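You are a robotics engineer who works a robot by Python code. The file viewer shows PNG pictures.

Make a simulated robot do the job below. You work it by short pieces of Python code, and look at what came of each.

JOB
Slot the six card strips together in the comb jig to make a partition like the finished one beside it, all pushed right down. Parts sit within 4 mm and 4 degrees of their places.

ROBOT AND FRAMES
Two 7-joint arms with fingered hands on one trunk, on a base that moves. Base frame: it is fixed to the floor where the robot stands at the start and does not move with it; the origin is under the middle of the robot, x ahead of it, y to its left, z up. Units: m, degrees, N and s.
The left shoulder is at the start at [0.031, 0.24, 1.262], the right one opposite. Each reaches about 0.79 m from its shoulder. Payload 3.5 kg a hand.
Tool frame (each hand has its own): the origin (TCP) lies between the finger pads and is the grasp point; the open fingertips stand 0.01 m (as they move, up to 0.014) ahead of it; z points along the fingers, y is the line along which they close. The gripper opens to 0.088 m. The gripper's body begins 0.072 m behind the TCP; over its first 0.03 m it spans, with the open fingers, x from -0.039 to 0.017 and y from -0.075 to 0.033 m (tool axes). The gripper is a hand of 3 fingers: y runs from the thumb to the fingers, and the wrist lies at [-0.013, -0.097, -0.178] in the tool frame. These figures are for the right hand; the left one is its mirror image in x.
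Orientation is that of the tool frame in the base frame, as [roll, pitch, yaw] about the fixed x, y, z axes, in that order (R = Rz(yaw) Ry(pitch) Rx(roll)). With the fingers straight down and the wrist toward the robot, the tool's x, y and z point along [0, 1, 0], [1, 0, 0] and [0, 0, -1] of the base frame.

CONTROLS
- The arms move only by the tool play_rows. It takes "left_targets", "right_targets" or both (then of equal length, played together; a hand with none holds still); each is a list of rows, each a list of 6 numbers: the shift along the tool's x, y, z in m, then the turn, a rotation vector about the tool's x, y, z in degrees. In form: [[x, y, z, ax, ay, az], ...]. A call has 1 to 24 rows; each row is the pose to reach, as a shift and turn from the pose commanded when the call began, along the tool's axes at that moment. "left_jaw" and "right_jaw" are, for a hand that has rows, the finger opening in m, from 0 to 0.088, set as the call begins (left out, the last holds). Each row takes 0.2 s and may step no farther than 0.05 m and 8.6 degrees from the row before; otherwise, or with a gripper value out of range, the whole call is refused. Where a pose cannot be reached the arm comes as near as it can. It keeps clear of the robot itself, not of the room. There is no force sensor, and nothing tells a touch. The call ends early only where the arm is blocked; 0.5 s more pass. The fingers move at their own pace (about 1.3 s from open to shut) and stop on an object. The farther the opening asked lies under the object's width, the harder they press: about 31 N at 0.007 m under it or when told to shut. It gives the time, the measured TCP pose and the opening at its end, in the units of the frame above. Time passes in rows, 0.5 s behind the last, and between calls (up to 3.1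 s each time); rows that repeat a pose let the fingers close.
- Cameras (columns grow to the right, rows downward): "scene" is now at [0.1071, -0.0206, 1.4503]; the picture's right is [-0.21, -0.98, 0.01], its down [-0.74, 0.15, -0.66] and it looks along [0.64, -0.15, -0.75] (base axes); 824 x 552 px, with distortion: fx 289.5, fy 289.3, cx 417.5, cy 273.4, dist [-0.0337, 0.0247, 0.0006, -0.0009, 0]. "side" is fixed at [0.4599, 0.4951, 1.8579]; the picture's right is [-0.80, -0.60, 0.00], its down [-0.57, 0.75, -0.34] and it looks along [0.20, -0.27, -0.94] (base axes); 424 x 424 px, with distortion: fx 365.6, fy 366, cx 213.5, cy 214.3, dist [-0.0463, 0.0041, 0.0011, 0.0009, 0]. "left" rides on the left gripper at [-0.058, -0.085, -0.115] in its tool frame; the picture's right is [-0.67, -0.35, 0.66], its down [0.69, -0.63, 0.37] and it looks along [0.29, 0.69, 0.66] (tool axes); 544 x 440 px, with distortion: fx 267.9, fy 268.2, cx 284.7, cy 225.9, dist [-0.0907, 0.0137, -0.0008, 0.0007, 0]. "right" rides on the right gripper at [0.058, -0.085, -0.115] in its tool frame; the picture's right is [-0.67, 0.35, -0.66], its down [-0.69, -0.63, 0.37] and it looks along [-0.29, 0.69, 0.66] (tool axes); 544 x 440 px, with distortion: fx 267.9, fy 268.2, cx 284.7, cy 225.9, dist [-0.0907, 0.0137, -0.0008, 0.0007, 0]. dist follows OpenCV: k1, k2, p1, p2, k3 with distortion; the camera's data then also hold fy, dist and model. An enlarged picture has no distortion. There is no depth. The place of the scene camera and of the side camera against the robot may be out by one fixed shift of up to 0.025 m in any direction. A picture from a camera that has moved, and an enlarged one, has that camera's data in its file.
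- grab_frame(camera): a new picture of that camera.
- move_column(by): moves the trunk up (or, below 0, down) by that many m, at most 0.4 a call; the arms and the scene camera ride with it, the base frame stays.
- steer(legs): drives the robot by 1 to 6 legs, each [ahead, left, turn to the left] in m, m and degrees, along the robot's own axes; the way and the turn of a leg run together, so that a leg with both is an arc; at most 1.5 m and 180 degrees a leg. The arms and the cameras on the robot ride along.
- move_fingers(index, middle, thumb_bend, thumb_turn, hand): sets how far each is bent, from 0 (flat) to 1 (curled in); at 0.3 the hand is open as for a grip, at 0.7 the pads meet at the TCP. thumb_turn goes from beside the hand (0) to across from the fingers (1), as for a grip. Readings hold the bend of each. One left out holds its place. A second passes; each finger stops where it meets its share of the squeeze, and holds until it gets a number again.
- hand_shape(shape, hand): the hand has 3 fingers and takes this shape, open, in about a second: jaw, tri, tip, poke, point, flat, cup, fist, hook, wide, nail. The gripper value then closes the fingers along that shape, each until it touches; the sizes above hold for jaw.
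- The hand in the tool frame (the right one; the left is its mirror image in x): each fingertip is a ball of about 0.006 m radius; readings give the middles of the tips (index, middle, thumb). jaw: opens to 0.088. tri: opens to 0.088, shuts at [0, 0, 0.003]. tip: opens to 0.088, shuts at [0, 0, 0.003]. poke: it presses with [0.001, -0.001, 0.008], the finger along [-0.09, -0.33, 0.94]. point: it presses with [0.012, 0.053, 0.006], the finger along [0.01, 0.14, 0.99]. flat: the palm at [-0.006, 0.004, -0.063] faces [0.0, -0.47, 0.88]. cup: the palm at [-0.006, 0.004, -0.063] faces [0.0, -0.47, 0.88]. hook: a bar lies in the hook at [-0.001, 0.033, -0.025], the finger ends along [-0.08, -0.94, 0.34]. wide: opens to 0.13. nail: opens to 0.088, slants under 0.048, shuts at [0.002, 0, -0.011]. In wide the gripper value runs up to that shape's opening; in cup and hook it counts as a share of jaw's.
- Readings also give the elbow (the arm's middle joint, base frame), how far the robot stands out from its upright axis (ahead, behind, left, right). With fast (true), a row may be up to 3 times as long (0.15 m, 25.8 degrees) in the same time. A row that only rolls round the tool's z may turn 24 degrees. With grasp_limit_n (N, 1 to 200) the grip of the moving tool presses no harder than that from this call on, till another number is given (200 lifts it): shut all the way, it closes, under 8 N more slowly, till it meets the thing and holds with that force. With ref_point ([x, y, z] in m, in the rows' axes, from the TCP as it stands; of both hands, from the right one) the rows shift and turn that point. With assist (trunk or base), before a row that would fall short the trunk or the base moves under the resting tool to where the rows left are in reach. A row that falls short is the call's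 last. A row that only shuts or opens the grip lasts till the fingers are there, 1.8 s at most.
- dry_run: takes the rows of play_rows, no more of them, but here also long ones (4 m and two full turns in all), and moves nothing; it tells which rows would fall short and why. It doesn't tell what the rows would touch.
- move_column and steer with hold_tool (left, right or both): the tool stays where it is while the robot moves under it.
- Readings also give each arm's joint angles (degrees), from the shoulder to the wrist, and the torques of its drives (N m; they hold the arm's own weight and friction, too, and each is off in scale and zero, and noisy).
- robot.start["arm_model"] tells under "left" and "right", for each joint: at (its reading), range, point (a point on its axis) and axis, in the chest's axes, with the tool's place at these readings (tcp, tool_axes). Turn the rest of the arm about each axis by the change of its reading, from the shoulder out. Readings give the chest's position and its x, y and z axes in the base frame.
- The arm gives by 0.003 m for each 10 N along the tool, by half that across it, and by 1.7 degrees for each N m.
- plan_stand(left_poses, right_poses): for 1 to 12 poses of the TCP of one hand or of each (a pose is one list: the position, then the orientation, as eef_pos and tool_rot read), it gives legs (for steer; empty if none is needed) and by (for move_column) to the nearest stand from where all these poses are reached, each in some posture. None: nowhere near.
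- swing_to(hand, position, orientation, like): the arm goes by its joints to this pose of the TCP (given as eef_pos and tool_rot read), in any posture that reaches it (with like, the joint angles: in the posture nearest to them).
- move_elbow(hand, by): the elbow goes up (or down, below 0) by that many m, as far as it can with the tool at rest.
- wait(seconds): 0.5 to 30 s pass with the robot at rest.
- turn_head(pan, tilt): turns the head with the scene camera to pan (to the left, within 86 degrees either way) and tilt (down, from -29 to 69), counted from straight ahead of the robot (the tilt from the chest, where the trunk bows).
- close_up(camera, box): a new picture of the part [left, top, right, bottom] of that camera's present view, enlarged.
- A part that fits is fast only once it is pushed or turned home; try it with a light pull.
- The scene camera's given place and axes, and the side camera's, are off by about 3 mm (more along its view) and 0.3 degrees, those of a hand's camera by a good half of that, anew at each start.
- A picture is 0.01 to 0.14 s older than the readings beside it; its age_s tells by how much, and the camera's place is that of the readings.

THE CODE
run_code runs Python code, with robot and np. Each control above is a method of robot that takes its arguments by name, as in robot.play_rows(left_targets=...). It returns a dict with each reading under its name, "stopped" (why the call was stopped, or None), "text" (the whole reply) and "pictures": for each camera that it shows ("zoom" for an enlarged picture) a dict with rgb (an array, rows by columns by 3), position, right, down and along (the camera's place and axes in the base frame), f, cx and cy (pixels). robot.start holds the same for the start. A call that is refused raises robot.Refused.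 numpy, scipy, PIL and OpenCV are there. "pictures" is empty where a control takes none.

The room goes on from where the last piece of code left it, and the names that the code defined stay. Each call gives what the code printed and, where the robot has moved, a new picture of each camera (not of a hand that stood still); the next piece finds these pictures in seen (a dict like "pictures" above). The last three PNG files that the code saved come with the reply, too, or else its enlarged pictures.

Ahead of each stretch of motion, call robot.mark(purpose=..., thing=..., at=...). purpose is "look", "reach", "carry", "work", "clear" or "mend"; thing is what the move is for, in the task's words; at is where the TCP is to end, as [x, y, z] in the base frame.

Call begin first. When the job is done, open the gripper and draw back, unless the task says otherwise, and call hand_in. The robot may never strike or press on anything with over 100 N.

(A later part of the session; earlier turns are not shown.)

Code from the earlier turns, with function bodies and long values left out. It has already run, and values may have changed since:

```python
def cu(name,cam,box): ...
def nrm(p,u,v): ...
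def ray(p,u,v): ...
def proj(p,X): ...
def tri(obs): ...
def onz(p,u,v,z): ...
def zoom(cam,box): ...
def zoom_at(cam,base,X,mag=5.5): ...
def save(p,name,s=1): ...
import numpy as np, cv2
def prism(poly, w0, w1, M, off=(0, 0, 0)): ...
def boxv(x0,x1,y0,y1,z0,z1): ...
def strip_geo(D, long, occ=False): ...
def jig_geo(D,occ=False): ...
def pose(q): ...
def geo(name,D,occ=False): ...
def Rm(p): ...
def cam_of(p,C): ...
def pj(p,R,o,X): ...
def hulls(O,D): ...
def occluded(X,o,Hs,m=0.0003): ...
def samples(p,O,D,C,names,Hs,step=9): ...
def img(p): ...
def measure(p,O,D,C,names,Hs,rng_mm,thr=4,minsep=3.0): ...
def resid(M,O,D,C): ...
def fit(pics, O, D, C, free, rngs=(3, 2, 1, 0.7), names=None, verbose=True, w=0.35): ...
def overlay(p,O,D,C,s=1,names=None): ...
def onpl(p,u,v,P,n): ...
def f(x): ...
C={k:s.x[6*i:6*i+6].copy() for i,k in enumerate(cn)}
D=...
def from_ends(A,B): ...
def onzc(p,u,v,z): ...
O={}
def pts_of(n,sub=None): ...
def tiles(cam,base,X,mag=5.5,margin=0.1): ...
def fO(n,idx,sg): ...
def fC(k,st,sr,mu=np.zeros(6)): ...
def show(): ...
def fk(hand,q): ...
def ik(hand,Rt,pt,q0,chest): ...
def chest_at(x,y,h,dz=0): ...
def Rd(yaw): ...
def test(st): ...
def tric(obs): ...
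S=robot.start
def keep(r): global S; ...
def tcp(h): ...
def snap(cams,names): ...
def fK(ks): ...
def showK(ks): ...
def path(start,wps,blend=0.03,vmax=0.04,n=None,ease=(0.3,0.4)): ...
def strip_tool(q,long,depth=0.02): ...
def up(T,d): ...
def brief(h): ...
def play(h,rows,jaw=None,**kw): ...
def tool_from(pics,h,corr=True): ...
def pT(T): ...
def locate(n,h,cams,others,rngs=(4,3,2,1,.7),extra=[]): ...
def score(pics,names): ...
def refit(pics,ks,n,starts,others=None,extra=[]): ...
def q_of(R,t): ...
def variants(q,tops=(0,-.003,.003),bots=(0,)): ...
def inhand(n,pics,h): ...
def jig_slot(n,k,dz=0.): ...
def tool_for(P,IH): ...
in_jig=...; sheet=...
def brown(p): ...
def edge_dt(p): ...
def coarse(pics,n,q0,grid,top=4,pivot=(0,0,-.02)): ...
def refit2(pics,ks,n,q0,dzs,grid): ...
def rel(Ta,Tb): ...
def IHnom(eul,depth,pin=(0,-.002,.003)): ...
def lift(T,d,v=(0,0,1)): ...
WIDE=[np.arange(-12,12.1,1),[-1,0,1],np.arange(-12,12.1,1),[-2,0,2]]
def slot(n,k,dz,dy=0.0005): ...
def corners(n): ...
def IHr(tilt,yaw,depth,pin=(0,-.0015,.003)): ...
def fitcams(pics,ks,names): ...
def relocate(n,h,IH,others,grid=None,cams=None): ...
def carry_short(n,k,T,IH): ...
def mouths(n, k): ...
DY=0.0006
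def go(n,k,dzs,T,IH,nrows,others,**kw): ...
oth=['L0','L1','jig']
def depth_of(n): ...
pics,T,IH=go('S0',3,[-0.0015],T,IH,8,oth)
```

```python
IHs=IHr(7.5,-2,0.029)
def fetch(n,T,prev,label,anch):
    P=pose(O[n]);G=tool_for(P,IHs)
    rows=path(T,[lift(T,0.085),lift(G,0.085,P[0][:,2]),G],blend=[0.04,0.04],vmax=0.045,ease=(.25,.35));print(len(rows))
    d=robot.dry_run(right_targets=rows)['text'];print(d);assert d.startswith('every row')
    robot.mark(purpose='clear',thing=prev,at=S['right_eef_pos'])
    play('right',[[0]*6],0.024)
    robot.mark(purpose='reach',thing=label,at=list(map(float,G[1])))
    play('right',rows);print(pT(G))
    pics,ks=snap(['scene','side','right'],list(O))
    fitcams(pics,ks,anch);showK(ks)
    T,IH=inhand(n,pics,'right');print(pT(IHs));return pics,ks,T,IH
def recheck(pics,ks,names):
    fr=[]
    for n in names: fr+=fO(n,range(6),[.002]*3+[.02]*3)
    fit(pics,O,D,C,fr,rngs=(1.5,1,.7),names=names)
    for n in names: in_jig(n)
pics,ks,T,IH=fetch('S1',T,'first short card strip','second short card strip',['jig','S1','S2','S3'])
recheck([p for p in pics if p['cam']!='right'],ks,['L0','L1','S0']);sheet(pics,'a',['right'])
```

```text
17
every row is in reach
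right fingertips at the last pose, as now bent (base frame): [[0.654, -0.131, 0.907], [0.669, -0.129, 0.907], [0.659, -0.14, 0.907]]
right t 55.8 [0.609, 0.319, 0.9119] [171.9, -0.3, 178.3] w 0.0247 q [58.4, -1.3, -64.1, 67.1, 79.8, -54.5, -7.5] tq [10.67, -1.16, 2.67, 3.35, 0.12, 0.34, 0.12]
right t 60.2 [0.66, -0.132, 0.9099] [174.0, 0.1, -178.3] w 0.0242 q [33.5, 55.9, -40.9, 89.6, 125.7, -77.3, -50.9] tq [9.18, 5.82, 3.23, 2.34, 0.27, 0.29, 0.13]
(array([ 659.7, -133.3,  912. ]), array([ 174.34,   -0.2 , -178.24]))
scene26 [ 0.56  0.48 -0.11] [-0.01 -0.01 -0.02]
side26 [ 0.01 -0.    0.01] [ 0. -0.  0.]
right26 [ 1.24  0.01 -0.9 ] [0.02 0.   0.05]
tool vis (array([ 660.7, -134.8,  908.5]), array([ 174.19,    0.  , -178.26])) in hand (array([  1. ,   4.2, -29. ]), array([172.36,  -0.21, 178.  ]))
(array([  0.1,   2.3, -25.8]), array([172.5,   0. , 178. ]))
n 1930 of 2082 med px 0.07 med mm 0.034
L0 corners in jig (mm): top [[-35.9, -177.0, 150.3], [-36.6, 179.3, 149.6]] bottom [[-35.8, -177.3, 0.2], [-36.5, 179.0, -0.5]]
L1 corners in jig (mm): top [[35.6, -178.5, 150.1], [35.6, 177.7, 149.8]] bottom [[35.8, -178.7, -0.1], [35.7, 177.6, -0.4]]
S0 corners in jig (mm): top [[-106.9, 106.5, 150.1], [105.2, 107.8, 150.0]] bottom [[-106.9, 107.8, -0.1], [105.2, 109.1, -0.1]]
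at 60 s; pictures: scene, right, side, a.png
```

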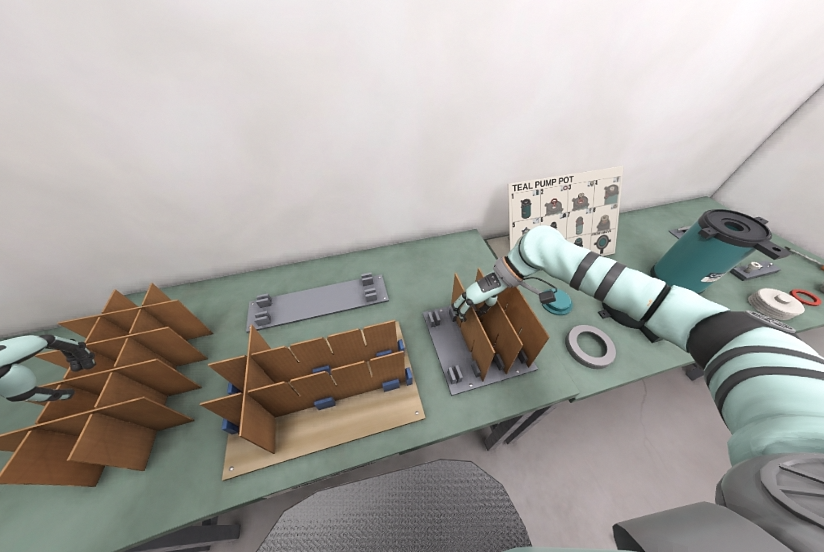

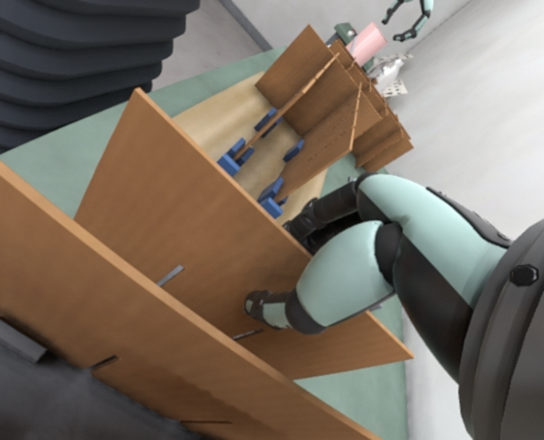

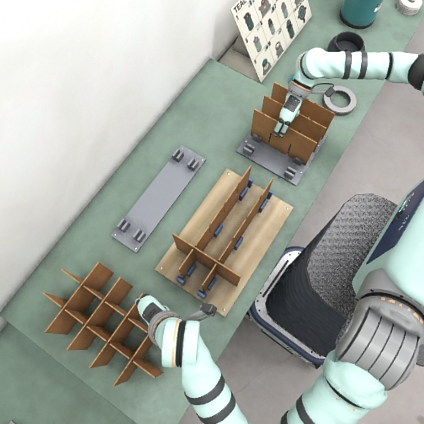

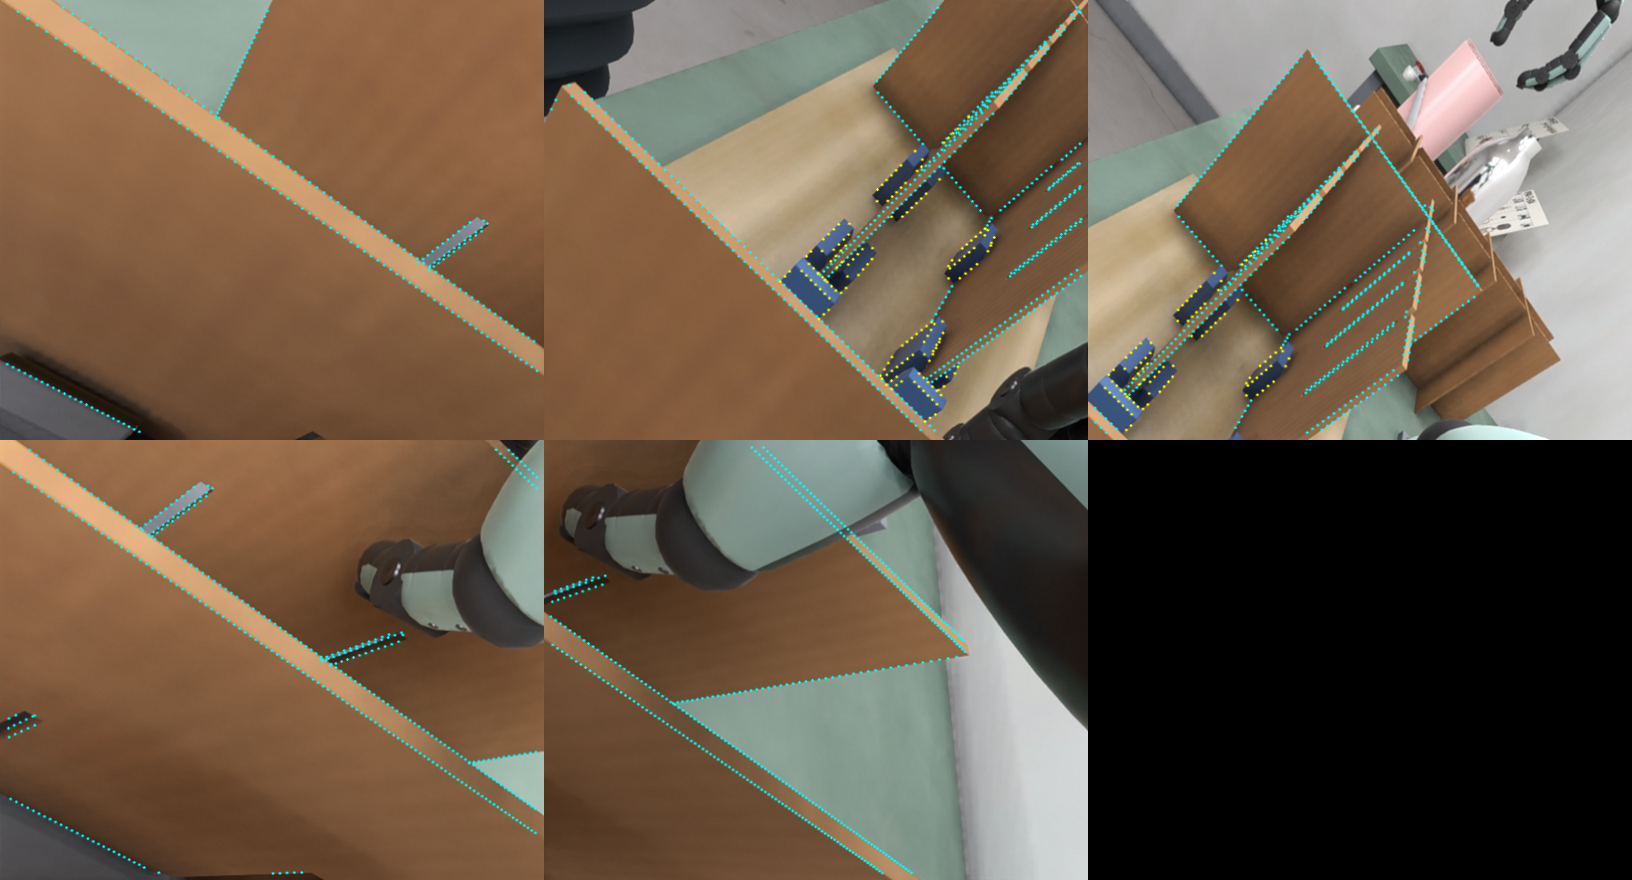

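```python
DY=0.0003
def grip_carry(n,k,T,IH,label,oth):
    robot.mark(purpose='reach',thing=label,at=S['right_eef_pos'])
    play('right',[[0]*6],0.0,grasp_limit_n=20);print(S['right_fingertips'])
    IHp=IHr(7.8,-3.5,-IH[1][2]+.003,pin=(IH[1][0],-.001,.003))
    carry_short(n,k,T,IHp)
    return relocate(n,'right',IHp,oth,grid=WIDE)
oth=['L0','L1','jig','S0']
pics,T,IH=grip_carry('S1',2,T,IH,'second short card strip',oth);m=mouths('S1',2);sheet(pics,'a',['right'])
```

```text
right t 61.9 [0.6599, -0.132, 0.9098] [174.0, 0.1, -178.3] w 0.0 q [33.5, 55.9, -40.9, 89.6, 125.7, -77.3, -50.9] tq [9.41, 5.7, 3.47, 2.36, 0.39, 0.23, 0.11]
[[0.0045, 0.0027, 0.0031], [-0.0121, 0.0036, 0.0044], [-0.0012, -0.0076, 0.0024]]
19
every row is in reach
right fingertips at the last pose, as now bent (base frame): [[0.61, 0.251, 1.069], [0.625, 0.252, 1.068], [0.614, 0.242, 1.068]]
right t 66.6 [0.6135, 0.2487, 1.071] [172.1, -0.5, -179.5] w 0.0 q [73.7, 19.2, -61.0, 93.6, 97.3, -66.1, 10.0] tq [11.57, 2.09, 3.87, 2.04, 0.09, 0.35, 0.14]
(array([ 616.,  247., 1069.]), array([ 172.21,   -0.47, -179.73])) [[0.0051, 0.003, 0.0039], [-0.0073, 0.001, 0.003], [0.0021, -0.0064, 0.0014]]
coarse [([2.0, 1.0, -11.0, 0.0], 411), ([2.0, 1.0, -12.0, 0.0], 383), ([3.0, 1.0, -11.0, 0.0], 378)]
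808 809 808 n 2979 of 3517 med px 0.11 med mm 0.047
S1 [ 613.4  245.8 1099.7] [ 2.24  1.2  -7.16] sd [0.2  0.12 0.25] [0.05 0.07 0.05] score 894
tool vis (array([ 614.7,  248.6, 1069.6]), array([ 172.38,   -0.51, -179.56])) in hand (array([  1.5,   1.2, -30.2]), array([ 174.75,    0.31, -172.38]))
S1 corners in jig (mm): top [[-105.7, 56.0, 314.1], [102.6, 15.9, 309.7]] bottom [[-107.6, 62.4, 164.1], [100.6, 22.3, 159.7]]
mouths [[-2.5, 11.9, 12.7], [-3.8, -0.1, 11.2]]
at 67 s; pictures: scene, right, side, a.png
```

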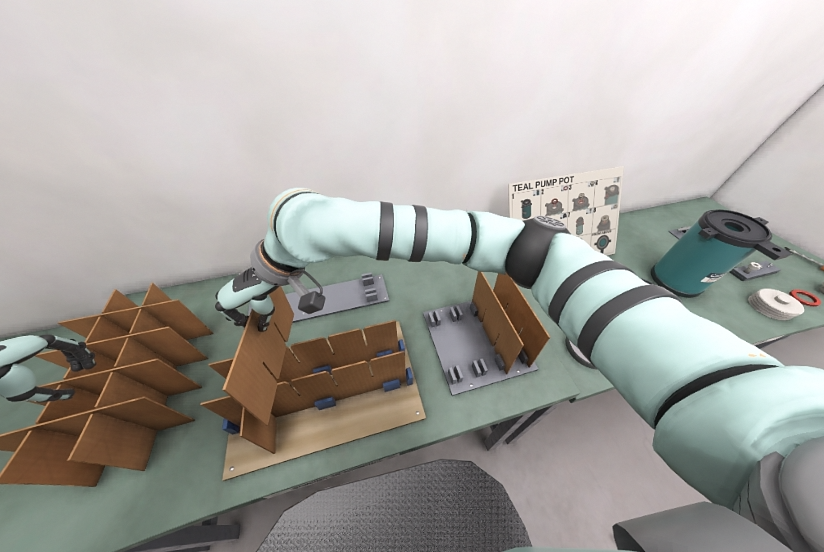

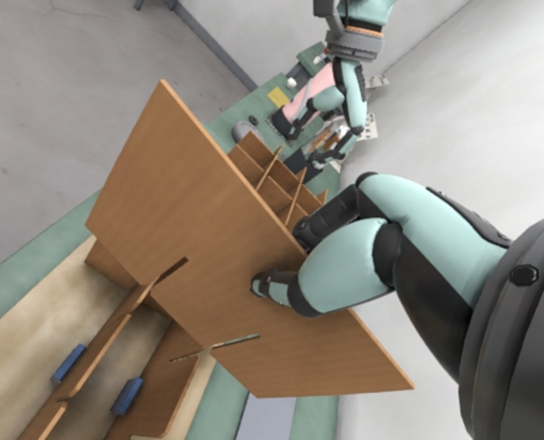

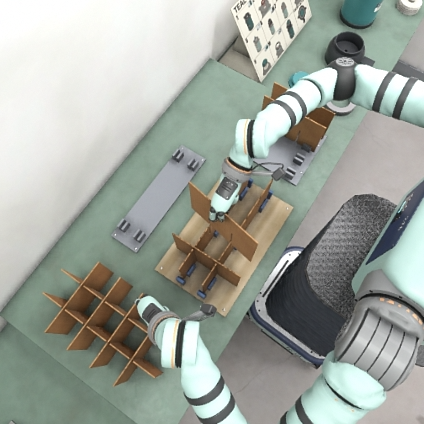

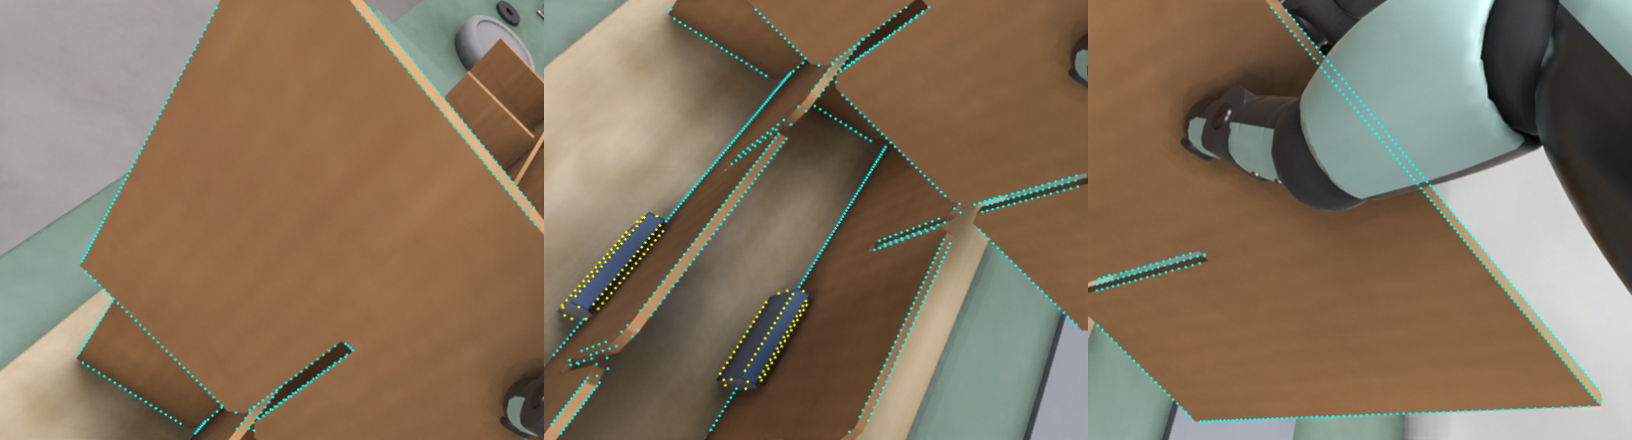

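```python
def insert(n,k,T,IH,label,oth):
    robot.mark(purpose='carry',thing=label,at=list(map(float,tool_for(slot('S',k,0.13),IH)[1])))
    pics,T,IH=go(n,k,[0.153],T,IH,6,oth);m=mouths(n,k)
    if np.abs(m[:,:2]).max()>2.5: print('NOT ALIGNED');return pics,T,IH,False
    pics,T,IH=go(n,k,[0.149,0.130],T,IH,5,oth);m=mouths(n,k)
    if depth_of(n).mean()>133 or np.abs(m[:,:2]).max()>2.5: print('NOT IN');return pics,T,IH,False
    robot.mark(purpose='work',thing=label,at=list(map(float,tool_for(slot('S',k,0),IH)[1])))
    pics,T,IH=go(n,k,[0.060],T,IH,8,oth);m=mouths(n,k)
    if depth_of(n).mean()>63.5: print('STUCK HALF WAY');return pics,T,IH,False
    pics,T,IH=go(n,k,[-0.0015],T,IH,7,oth);m=mouths(n,k)
    return pics,T,IH,depth_of(n).max()<1
pics,T,IH,ok=insert('S1',2,T,IH,'second short card strip',oth);print(ok);sheet(pics,'a',['right'])
```

```text
right t 68.2 [0.6152, 0.2464, 1.0618] [174.7, 0.3, -168.8] w 0.0 q [74.3, 16.5, -60.3, 86.7, 108.0, -71.7, -5.1] tq [12.44, 1.83, 3.74, 2.27, 0.1, 0.36, 0.17]
aim (array([ 616.4,  248.1, 1060.8]), array([ 174.76,    0.38, -168.65])) [[0.0051, 0.003, 0.0039], [-0.009, 0.0022, 0.0044], [0.0011, -0.0068, 0.0019]]
coarse [([0.0, -1.0, 3.0, 1.5], 457), ([0.0, -1.0, 2.5, 0.0], 457), ([-0.75, -1.0, 3.0, 1.5], 453)]
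931 931 931 n 3417 of 3972 med px 0.11 med mm 0.046
S1 [ 615.6  245.8 1090.4] [ 0.1  -0.1   6.55] sd [0.2  0.11 0.24] [0.05 0.07 0.05] score 1010
tool vis (array([ 616.4,  247. , 1060.2]), array([ 174.85,    0.24, -168.74])) in hand (array([  0.9,   1.6, -30.1]), array([ 174.95,    0.28, -175.3 ]))
S1 corners in jig (mm): top [[-105.3, 30.6, 302.4], [106.6, 41.0, 302.8]] bottom [[-105.0, 30.9, 152.2], [106.8, 41.3, 152.6]]
mouths [[1.3, -2.9, 2.5], [1.3, 2.2, 2.6]]
NOT ALIGNED
False
at 68 s; pictures: scene, right, side, a.png
```

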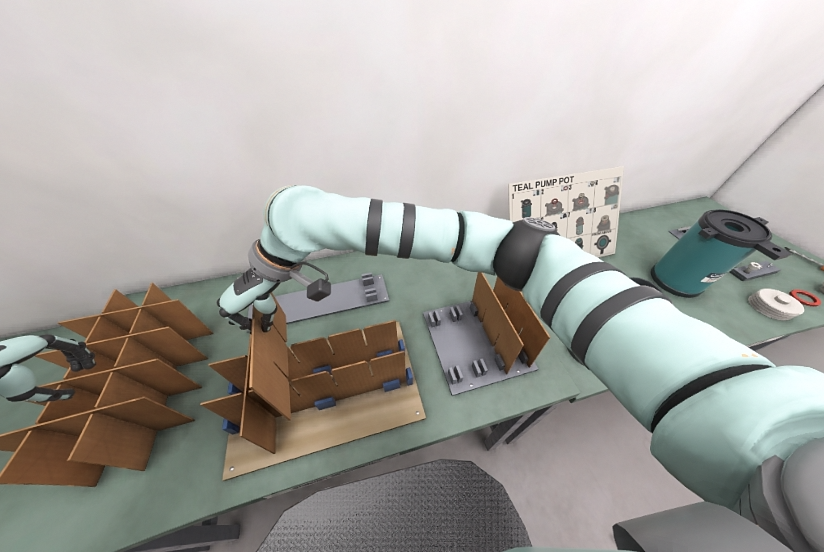

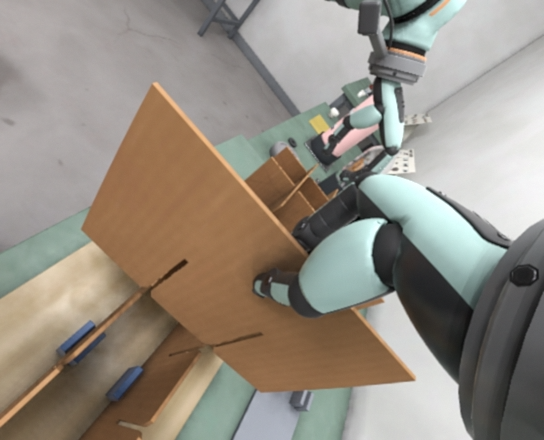

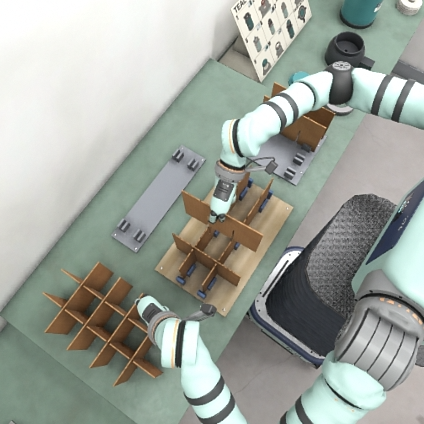

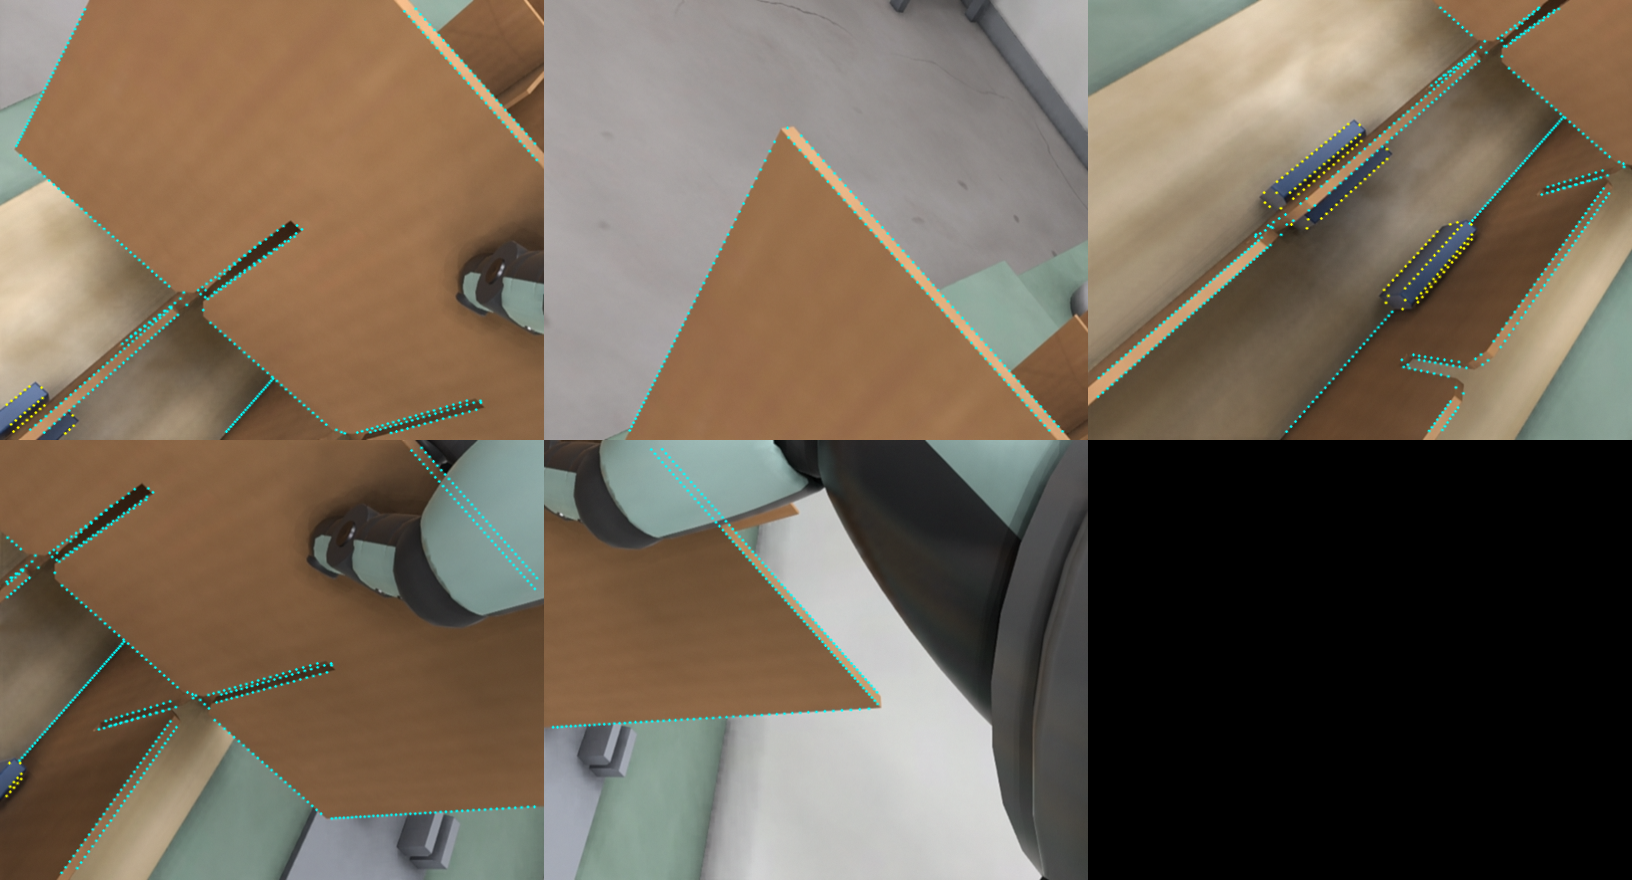

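```python
def insert2(n,k,T,IH,label,oth):
    pics,T,IH=go(n,k,[0.150,0.130],T,IH,6,oth);m=mouths(n,k)
    if depth_of(n).mean()>133 or np.abs(m[:,:2]).max()>2.5: print('NOT IN');return pics,T,IH,False
    robot.mark(purpose='work',thing=label,at=list(map(float,tool_for(slot('S',k,0),IH)[1])))
    pics,T,IH=go(n,k,[0.060],T,IH,8,oth);m=mouths(n,k)
    if depth_of(n).mean()>63.5: print('STUCK HALF WAY');return pics,T,IH,False
    pics,T,IH=go(n,k,[-0.0015],T,IH,7,oth);m=mouths(n,k)
    return pics,T,IH,depth_of(n).max()<1
pics,T,IH,ok=insert2('S1',2,T,IH,'second short card strip',oth);print(ok);sheet(pics,'a',['right'])
```

```text
right t 69.7 [0.6162, 0.2478, 1.0405] [174.2, 0.3, -171.4] w 0.0 q [71.8, 16.3, -61.7, 87.3, 103.3, -68.6, -3.8] tq [11.8, 1.37, 3.77, 2.26, 0.1, 0.36, 0.14]
aim (array([ 615.8,  247.4, 1037.8]), array([ 174.95,    0.13, -171.55])) [[0.0051, 0.003, 0.0039], [-0.009, 0.0022, 0.0044], [0.0011, -0.0068, 0.0019]]
coarse [([0.0, 0.0, 0.0, 0.0], 449), ([0.0, 0.0, -0.5, 0.0], 443), ([-0.75, 0.0, 0.0, 0.0], 423)]
851 851 851 n 3331 of 3960 med px 0.11 med mm 0.048
S1 [ 615.6  246.7 1068.7] [0.37 0.22 3.9 ] sd [0.19 0.11 0.22] [0.05 0.07 0.05] score 878
tool vis (array([ 616.3,  248.1, 1038.6]), array([ 174.52,    0.25, -171.33])) in hand (array([  0.8,   1.6, -30.1]), array([ 174.89,   -0.01, -175.2 ]))
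S1 corners in jig (mm): top [[-105.4, 36.4, 281.3], [106.7, 37.0, 280.5]] bottom [[-106.0, 37.4, 131.2], [106.1, 38.0, 130.4]]
mouths [[0.4, 0.4, -19.0], [0.5, 2.2, -19.3]]
right t 71.8 [0.614, 0.2476, 0.9692] [174.9, 0.5, -171.9] w 0.0 q [64.9, 13.6, -65.0, 83.0, 96.7, -63.9, -10.0] tq [11.24, 1.21, 3.53, 2.79, 0.2, 0.3, 0.11]
aim (array([615.8, 247.4, 967.9]), array([ 174.91,    0.44, -171.48])) [[0.006, 0.0026, 0.0037], [-0.0101, 0.0027, 0.0034], [0.0011, -0.0068, 0.0019]]
coarse [([0.75, -1.0, 1.5, 0.0], 481), ([0.75, 0.0, 2.0, 0.0], 481), ([1.5, -1.0, 1.5, 0.0], 476)]
574 570 553 n 3083 of 4192 med px 0.22 med mm 0.081
S1 [614.6 245.1 997.4] [0.56 0.03 5.67] sd [0.17 0.12 0.2 ] [0.06 0.07 0.05] score 890
tool vis (array([615.5, 246.6, 967.4]), array([ 175.12,    0.32, -171.85])) in hand (array([  1. ,   1.2, -30.1]), array([ 175.67,   -0.13, -177.5 ]))
S1 corners in jig (mm): top [[-106.5, 31.6, 209.6], [105.5, 38.7, 209.5]] bottom [[-106.6, 33.1, 59.5], [105.4, 40.2, 59.4]]
mouths [[-0.2, -1.8, -90.4], [-0.2, 2.2, -90.5]]
right t 73.7 [0.615, 0.248, 0.9082] [175.3, 0.5, -173.7] w 0.0 q [59.3, 10.4, -67.1, 76.3, 91.8, -58.9, -16.0] tq [10.85, 0.41, 2.6, 2.84, 0.07, 0.2, 0.17]
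aim (array([616. , 247.4, 906.4]), array([ 175.68,    0.32, -173.78])) [[0.0051, 0.0034, 0.004], [-0.0062, 0.0017, 0.0036], [0.0011, -0.0068, 0.0019]]
coarse [([-1.5, 0.0, -1.0, 0.0], 374), ([-0.75, 0.0, -1.0, 0.0], 374), ([-1.5, 0.0, -1.5, 0.0], 365)]
780 780 780 n 3049 of 4476 med px 0.18 med mm 0.062
S1 [614.9 247.3 937.7] [-0.89 -0.01  3.1 ] sd [0.13 0.11 0.12] [0.06 0.07 0.06] score 826
tool vis (array([616.3, 247.9, 907.3]), array([ 175.51,    0.32, -173.44])) in hand (array([  1.3,   1.9, -30.4]), array([ 174.61,   -0.04, -176.53]))
S1 corners in jig (mm): top [[-106.0, 38.5, 149.9], [106.1, 36.1, 149.9]] bottom [[-106.0, 36.2, -0.2], [106.1, 33.8, -0.2]]
mouths [[0.3, -1.8, -150.1], [0.4, -1.0, -150.1]]
True
at 74 s; pictures: scene, right, side, a.png
```

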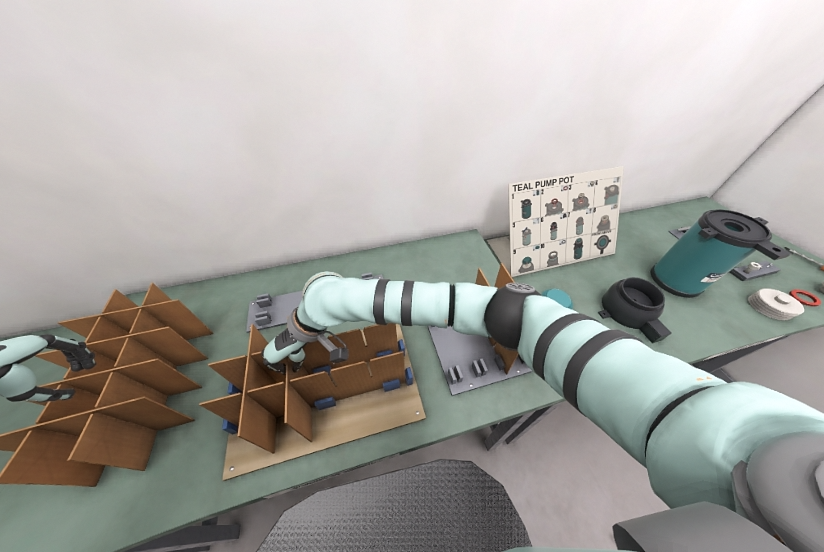

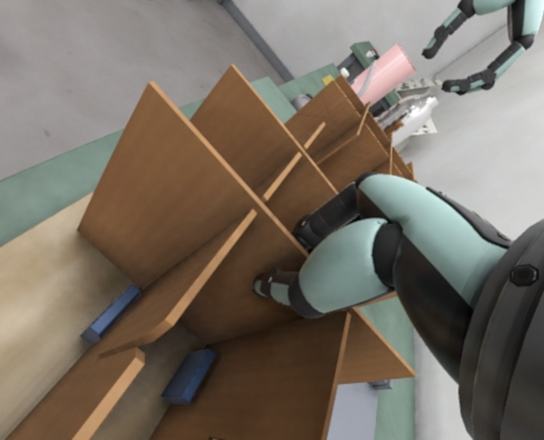

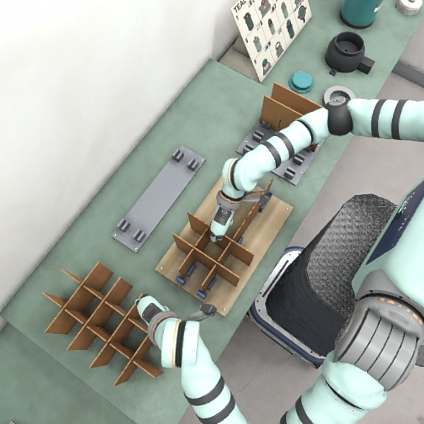

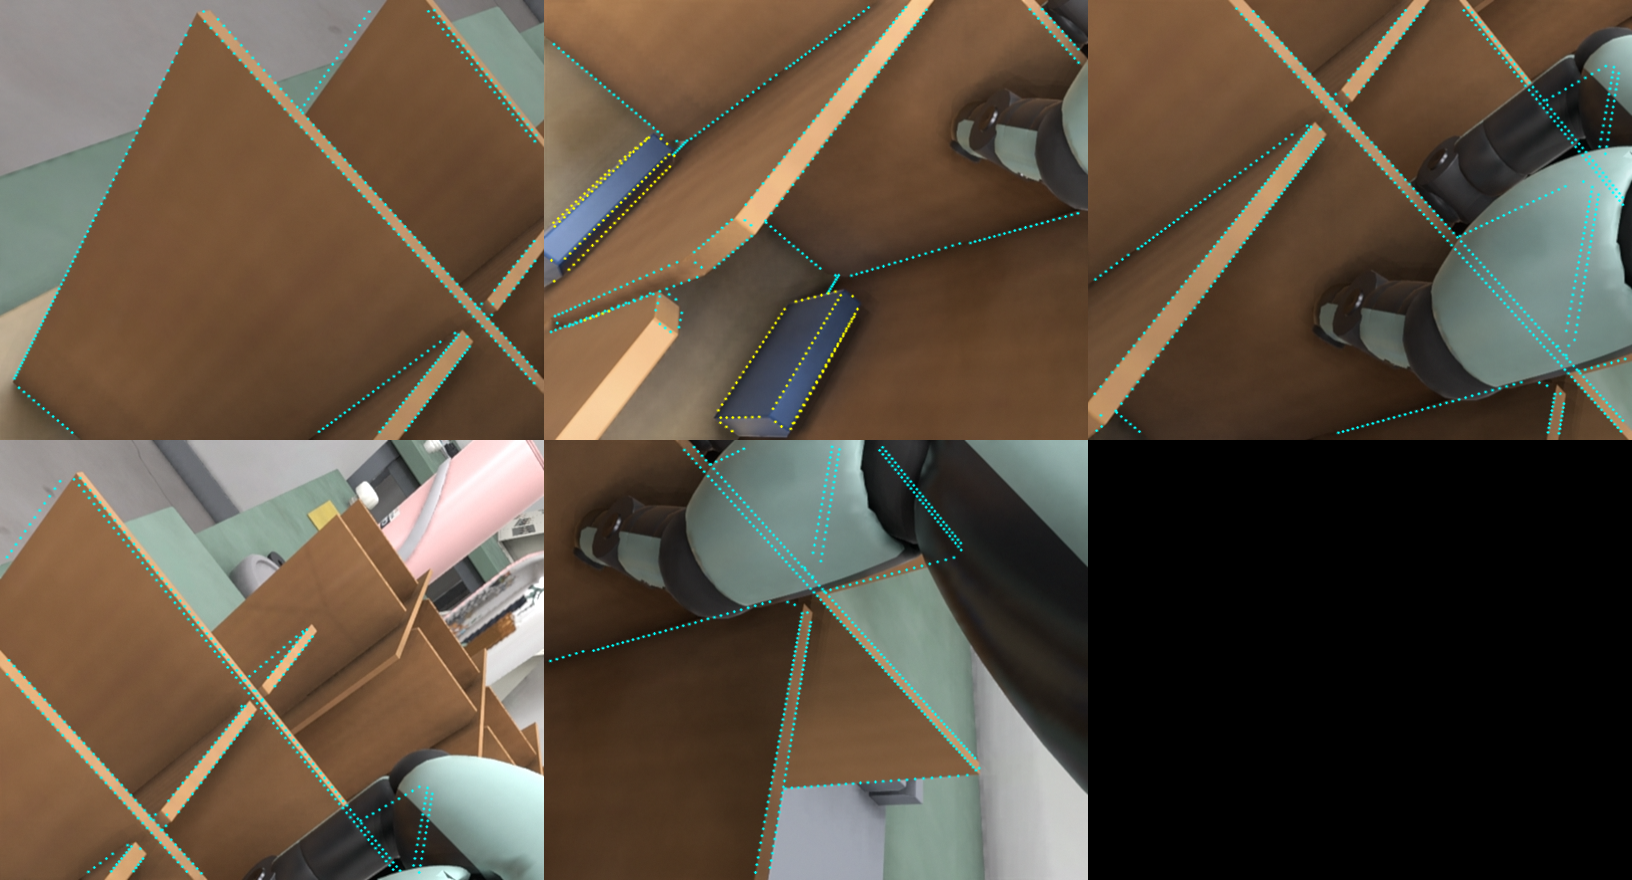

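```python
IHs=IHr(6.5,1,0.029)
pics,ks,T,IH=fetch('S2',T,'second short card strip','third short card strip',['jig','S2','S3'])
def recheck(pics,ks,names):
    for n in names:
        if n[0]=='S':
            k=3-int(n[1]);st=coarse(pics,n,q_of(*slot('S',k,0,0)),[np.arange(-1.5,1.6,.5),[0],np.arange(-2,2.1,.5),np.arange(-2,2.1,1)],top=1,pivot=(0,0,-.075));O[n]=st[0]
    fr=[]
    for n in names: fr+=fO(n,range(6),[.002]*3+[.02]*3)
    fit(pics,O,D,C,fr,rngs=(1.5,1,.7),names=names)
    for n in names: in_jig(n)
recheck([p for p in pics if p['cam']!='right'],ks,['L0','L1','S0','S1']);sheet(pics,'a',['side','scene'],maxn=9)
```

```text
17
every row is in reach
right fingertips at the last pose, as now bent (base frame): [[0.656, -0.19, 0.909], [0.668, -0.19, 0.908], [0.66, -0.199, 0.91]]
right t 75.1 [0.6156, 0.2484, 0.9083] [175.3, 0.5, -173.7] w 0.0232 q [59.3, 10.4, -67.1, 76.3, 91.7, -58.9, -16.0] tq [11.28, 0.24, 3.07, 3.07, 0.16, 0.32, 0.13]
right t 79.5 [0.6614, -0.1912, 0.9111] [175.4, 0.2, -175.5] w 0.0235 q [35.0, 61.4, -43.0, 83.8, 134.7, -82.2, -60.0] tq [9.71, 6.65, 3.37, 2.06, 0.32, 0.2, 0.15]
(array([ 663.5, -193.2,  911.9]), array([ 175.32,    0.08, -175.27]))
scene32 [ 0.37  0.36 -0.23] [ 0.   -0.01 -0.02]
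side32 [ 0.01 -0.    0.01] [ 0. -0.  0.]
right32 [ 3.07 -0.17 -0.72] [ 0.01 -0.03  0.06]
tool vis (array([ 662.8, -193.6,  910.7]), array([ 175.63,    0.16, -175.41])) in hand (array([ -0.8,   2.1, -27. ]), array([ 173.82,   -0.09, -179.14]))
(array([ -0.1,   1.8, -25.8]), array([ 173.5,    0. , -179. ]))
coarse [([0.0, 0.0, -1.0, 0.0], 293)]
coarse [([-0.5, 0.0, -1.0, 0.0], 306)]
n 2492 of 2536 med px 0.08 med mm 0.035
L0 corners in jig (mm): top [[-35.4, -177.0, 150.0], [-36.3, 179.3, 149.6]] bottom [[-35.4, -177.2, -0.2], [-36.2, 179.1, -0.6]]
L1 corners in jig (mm): top [[35.5, -178.2, 149.9], [36.3, 178.1, 149.7]] bottom [[35.7, -178.2, -0.3], [36.4, 178.0, -0.4]]
S0 corners in jig (mm): top [[-106.1, 110.0, 149.9], [106.0, 107.3, 150.0]] bottom [[-106.0, 109.2, -0.3], [106.0, 106.5, -0.2]]
S1 corners in jig (mm): top [[-105.7, 38.5, 149.9], [106.3, 34.9, 150.0]] bottom [[-105.7, 37.0, -0.2], [106.4, 33.5, -0.1]]
at 80 s; pictures: scene, right, side, a.png
```

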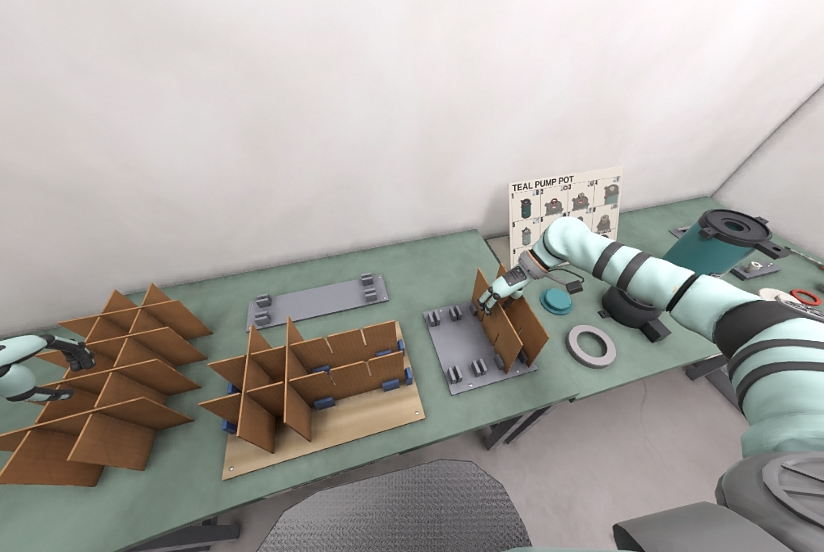

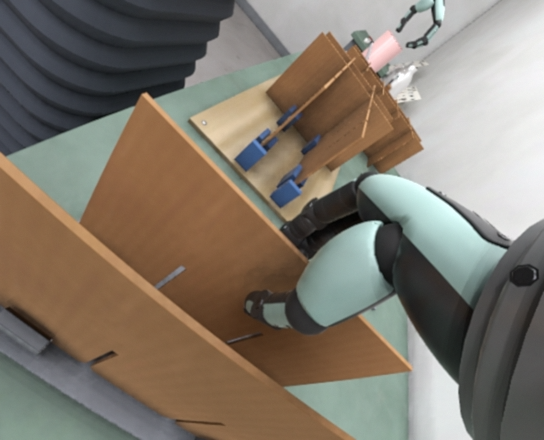

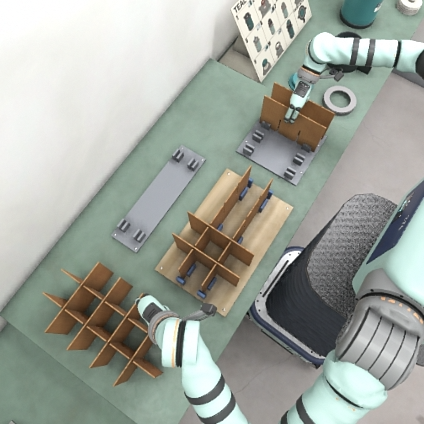

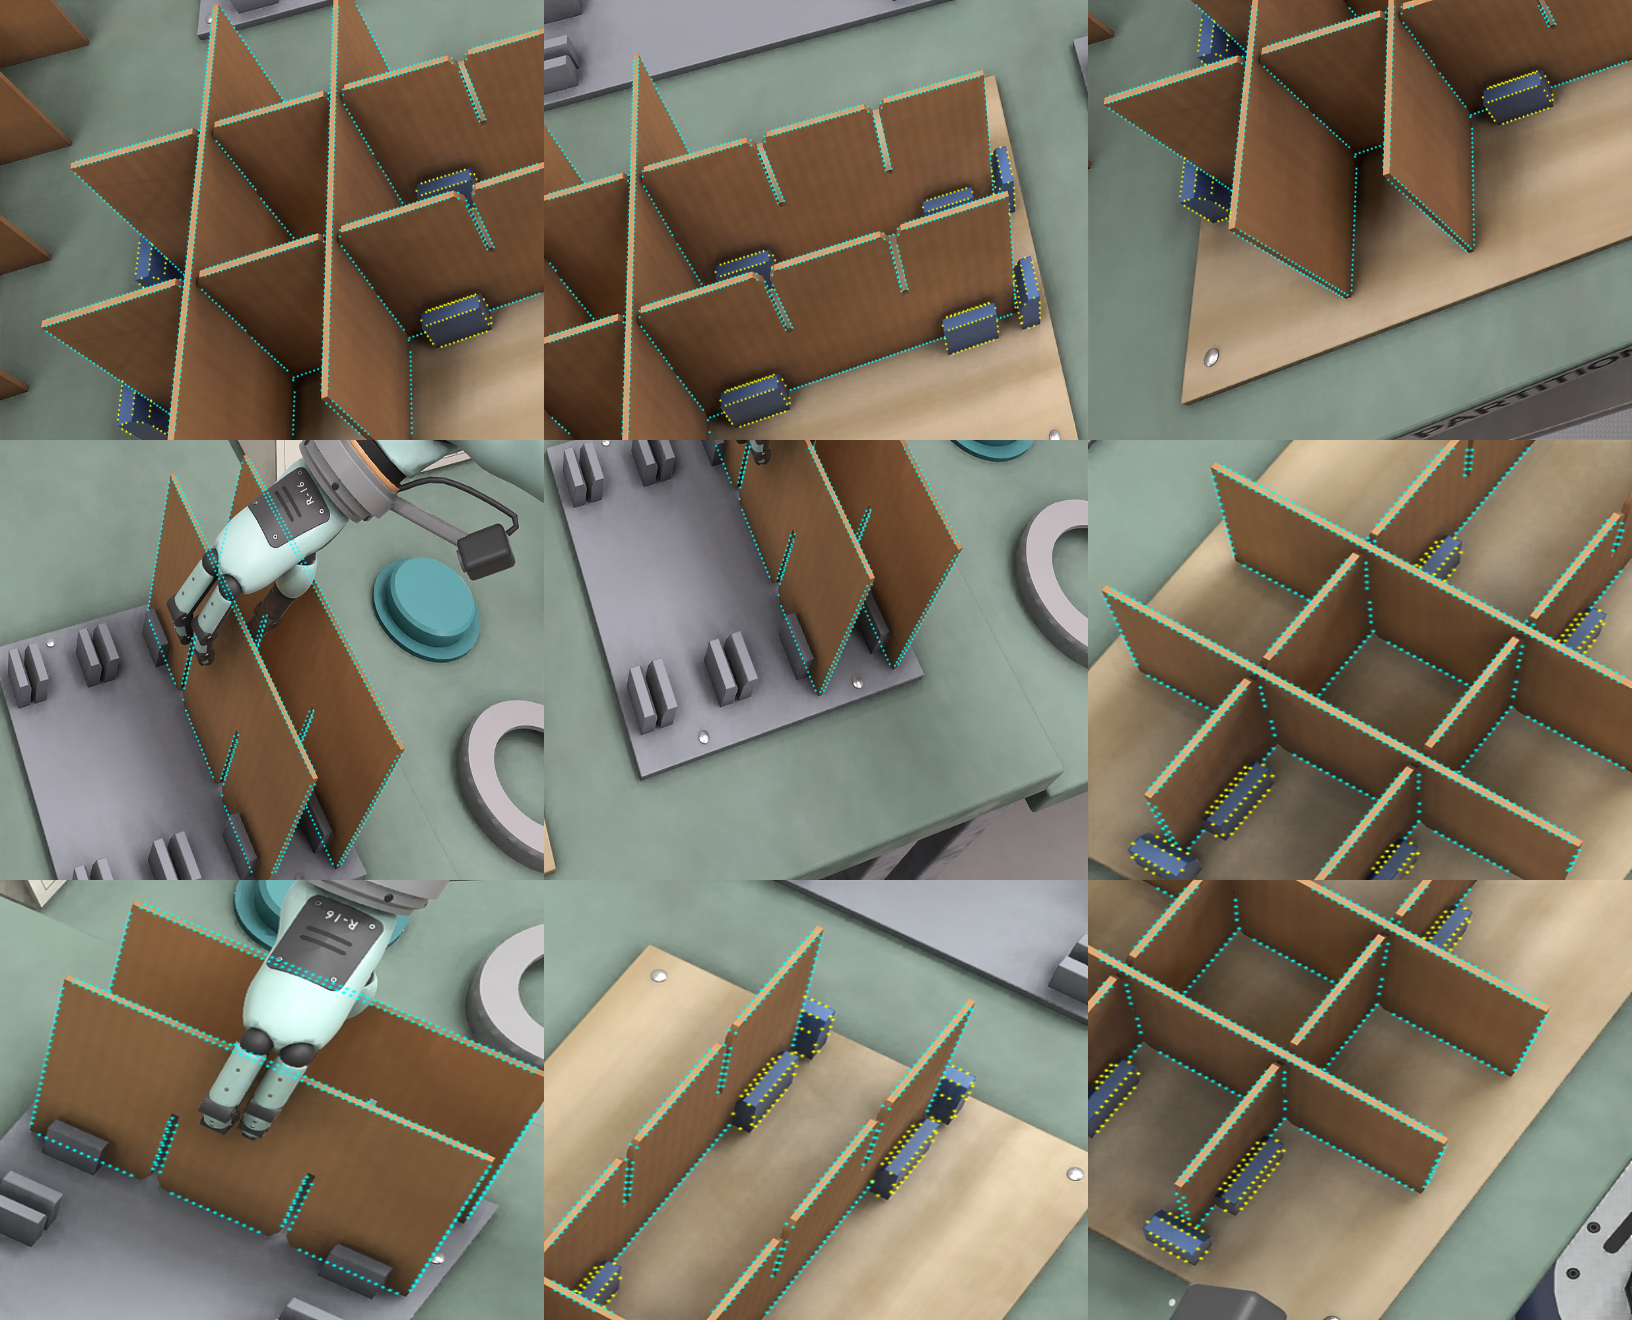

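```python
def grip_carry(n,k,T,IH,label,oth):
    robot.mark(purpose='reach',thing=label,at=S['right_eef_pos'])
    play('right',[[0]*6],0.0,grasp_limit_n=20);print(S['right_fingertips'])
    IHp=IHr(6.5,1,-IH[1][2]+.003,pin=(IH[1][0],-.0015,.003))
    carry_short(n,k,T,IHp)
    return relocate(n,'right',IHp,oth,grid=WIDE)
oth=['L0','L1','jig','S0','S1']
pics,T,IH=grip_carry('S2',1,T,IH,'third short card strip',oth);m=mouths('S2',1);sheet(pics,'a',['right'])
```

```text
right t 81.2 [0.6614, -0.191, 0.9112] [175.4, 0.2, -175.5] w 0.0 q [35.0, 61.4, -43.0, 83.8, 134.7, -82.2, -60.0] tq [9.41, 7.17, 3.43, 2.07, 0.34, 0.13, 0.12]
[[0.0052, 0.0025, 0.0034], [-0.0089, 0.0041, 0.002], [-0.0002, -0.0071, 0.0021]]
19
every row is in reach
right fingertips at the last pose, as now bent (base frame): [[0.612, 0.179, 1.073], [0.626, 0.181, 1.074], [0.618, 0.169, 1.072]]
right t 86.0 [0.6159, 0.1753, 1.0751] [173.3, 0.2, -175.4] w 0.0 q [71.3, 31.4, -60.4, 101.8, 106.8, -67.5, 1.4] tq [12.05, 2.34, 3.87, 1.4, 0.18, 0.33, 0.13]
(array([ 618.7,  175.7, 1071.1]), array([ 173.5 ,    0.11, -175.27])) [[0.0049, 0.0025, 0.0026], [-0.0075, 0.0044, 0.0031], [-0.0017, -0.0058, 0.0027]]
coarse [([-1.0, 0.0, 11.0, 2.0], 542), ([-1.0, -1.0, 10.0, 0.0], 520), ([-1.0, 0.0, 10.0, 0.0], 517)]
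948 949 949 n 4252 of 4707 med px 0.1 med mm 0.045
S2 [ 619.   175.5 1101.6] [-0.72  0.27 14.71] sd [0.22 0.12 0.28] [0.04 0.08 0.04] score 1071
tool vis (array([ 617.8,  175.3, 1073.6]), array([ 173.56,    0.02, -175.26])) in hand (array([ -1.2,   3.2, -27.8]), array([172.94,  -1.4 , 170.13]))
S2 corners in jig (mm): top [[-104.7, -54.7, 314.3], [103.5, -14.3, 313.3]] bottom [[-105.1, -56.7, 164.1], [103.2, -16.3, 163.1]]
mouths [[-0.5, -8.5, 14.0], [-1.4, 6.4, 13.7]]
at 86 s; pictures: scene, right, side, a.png
```

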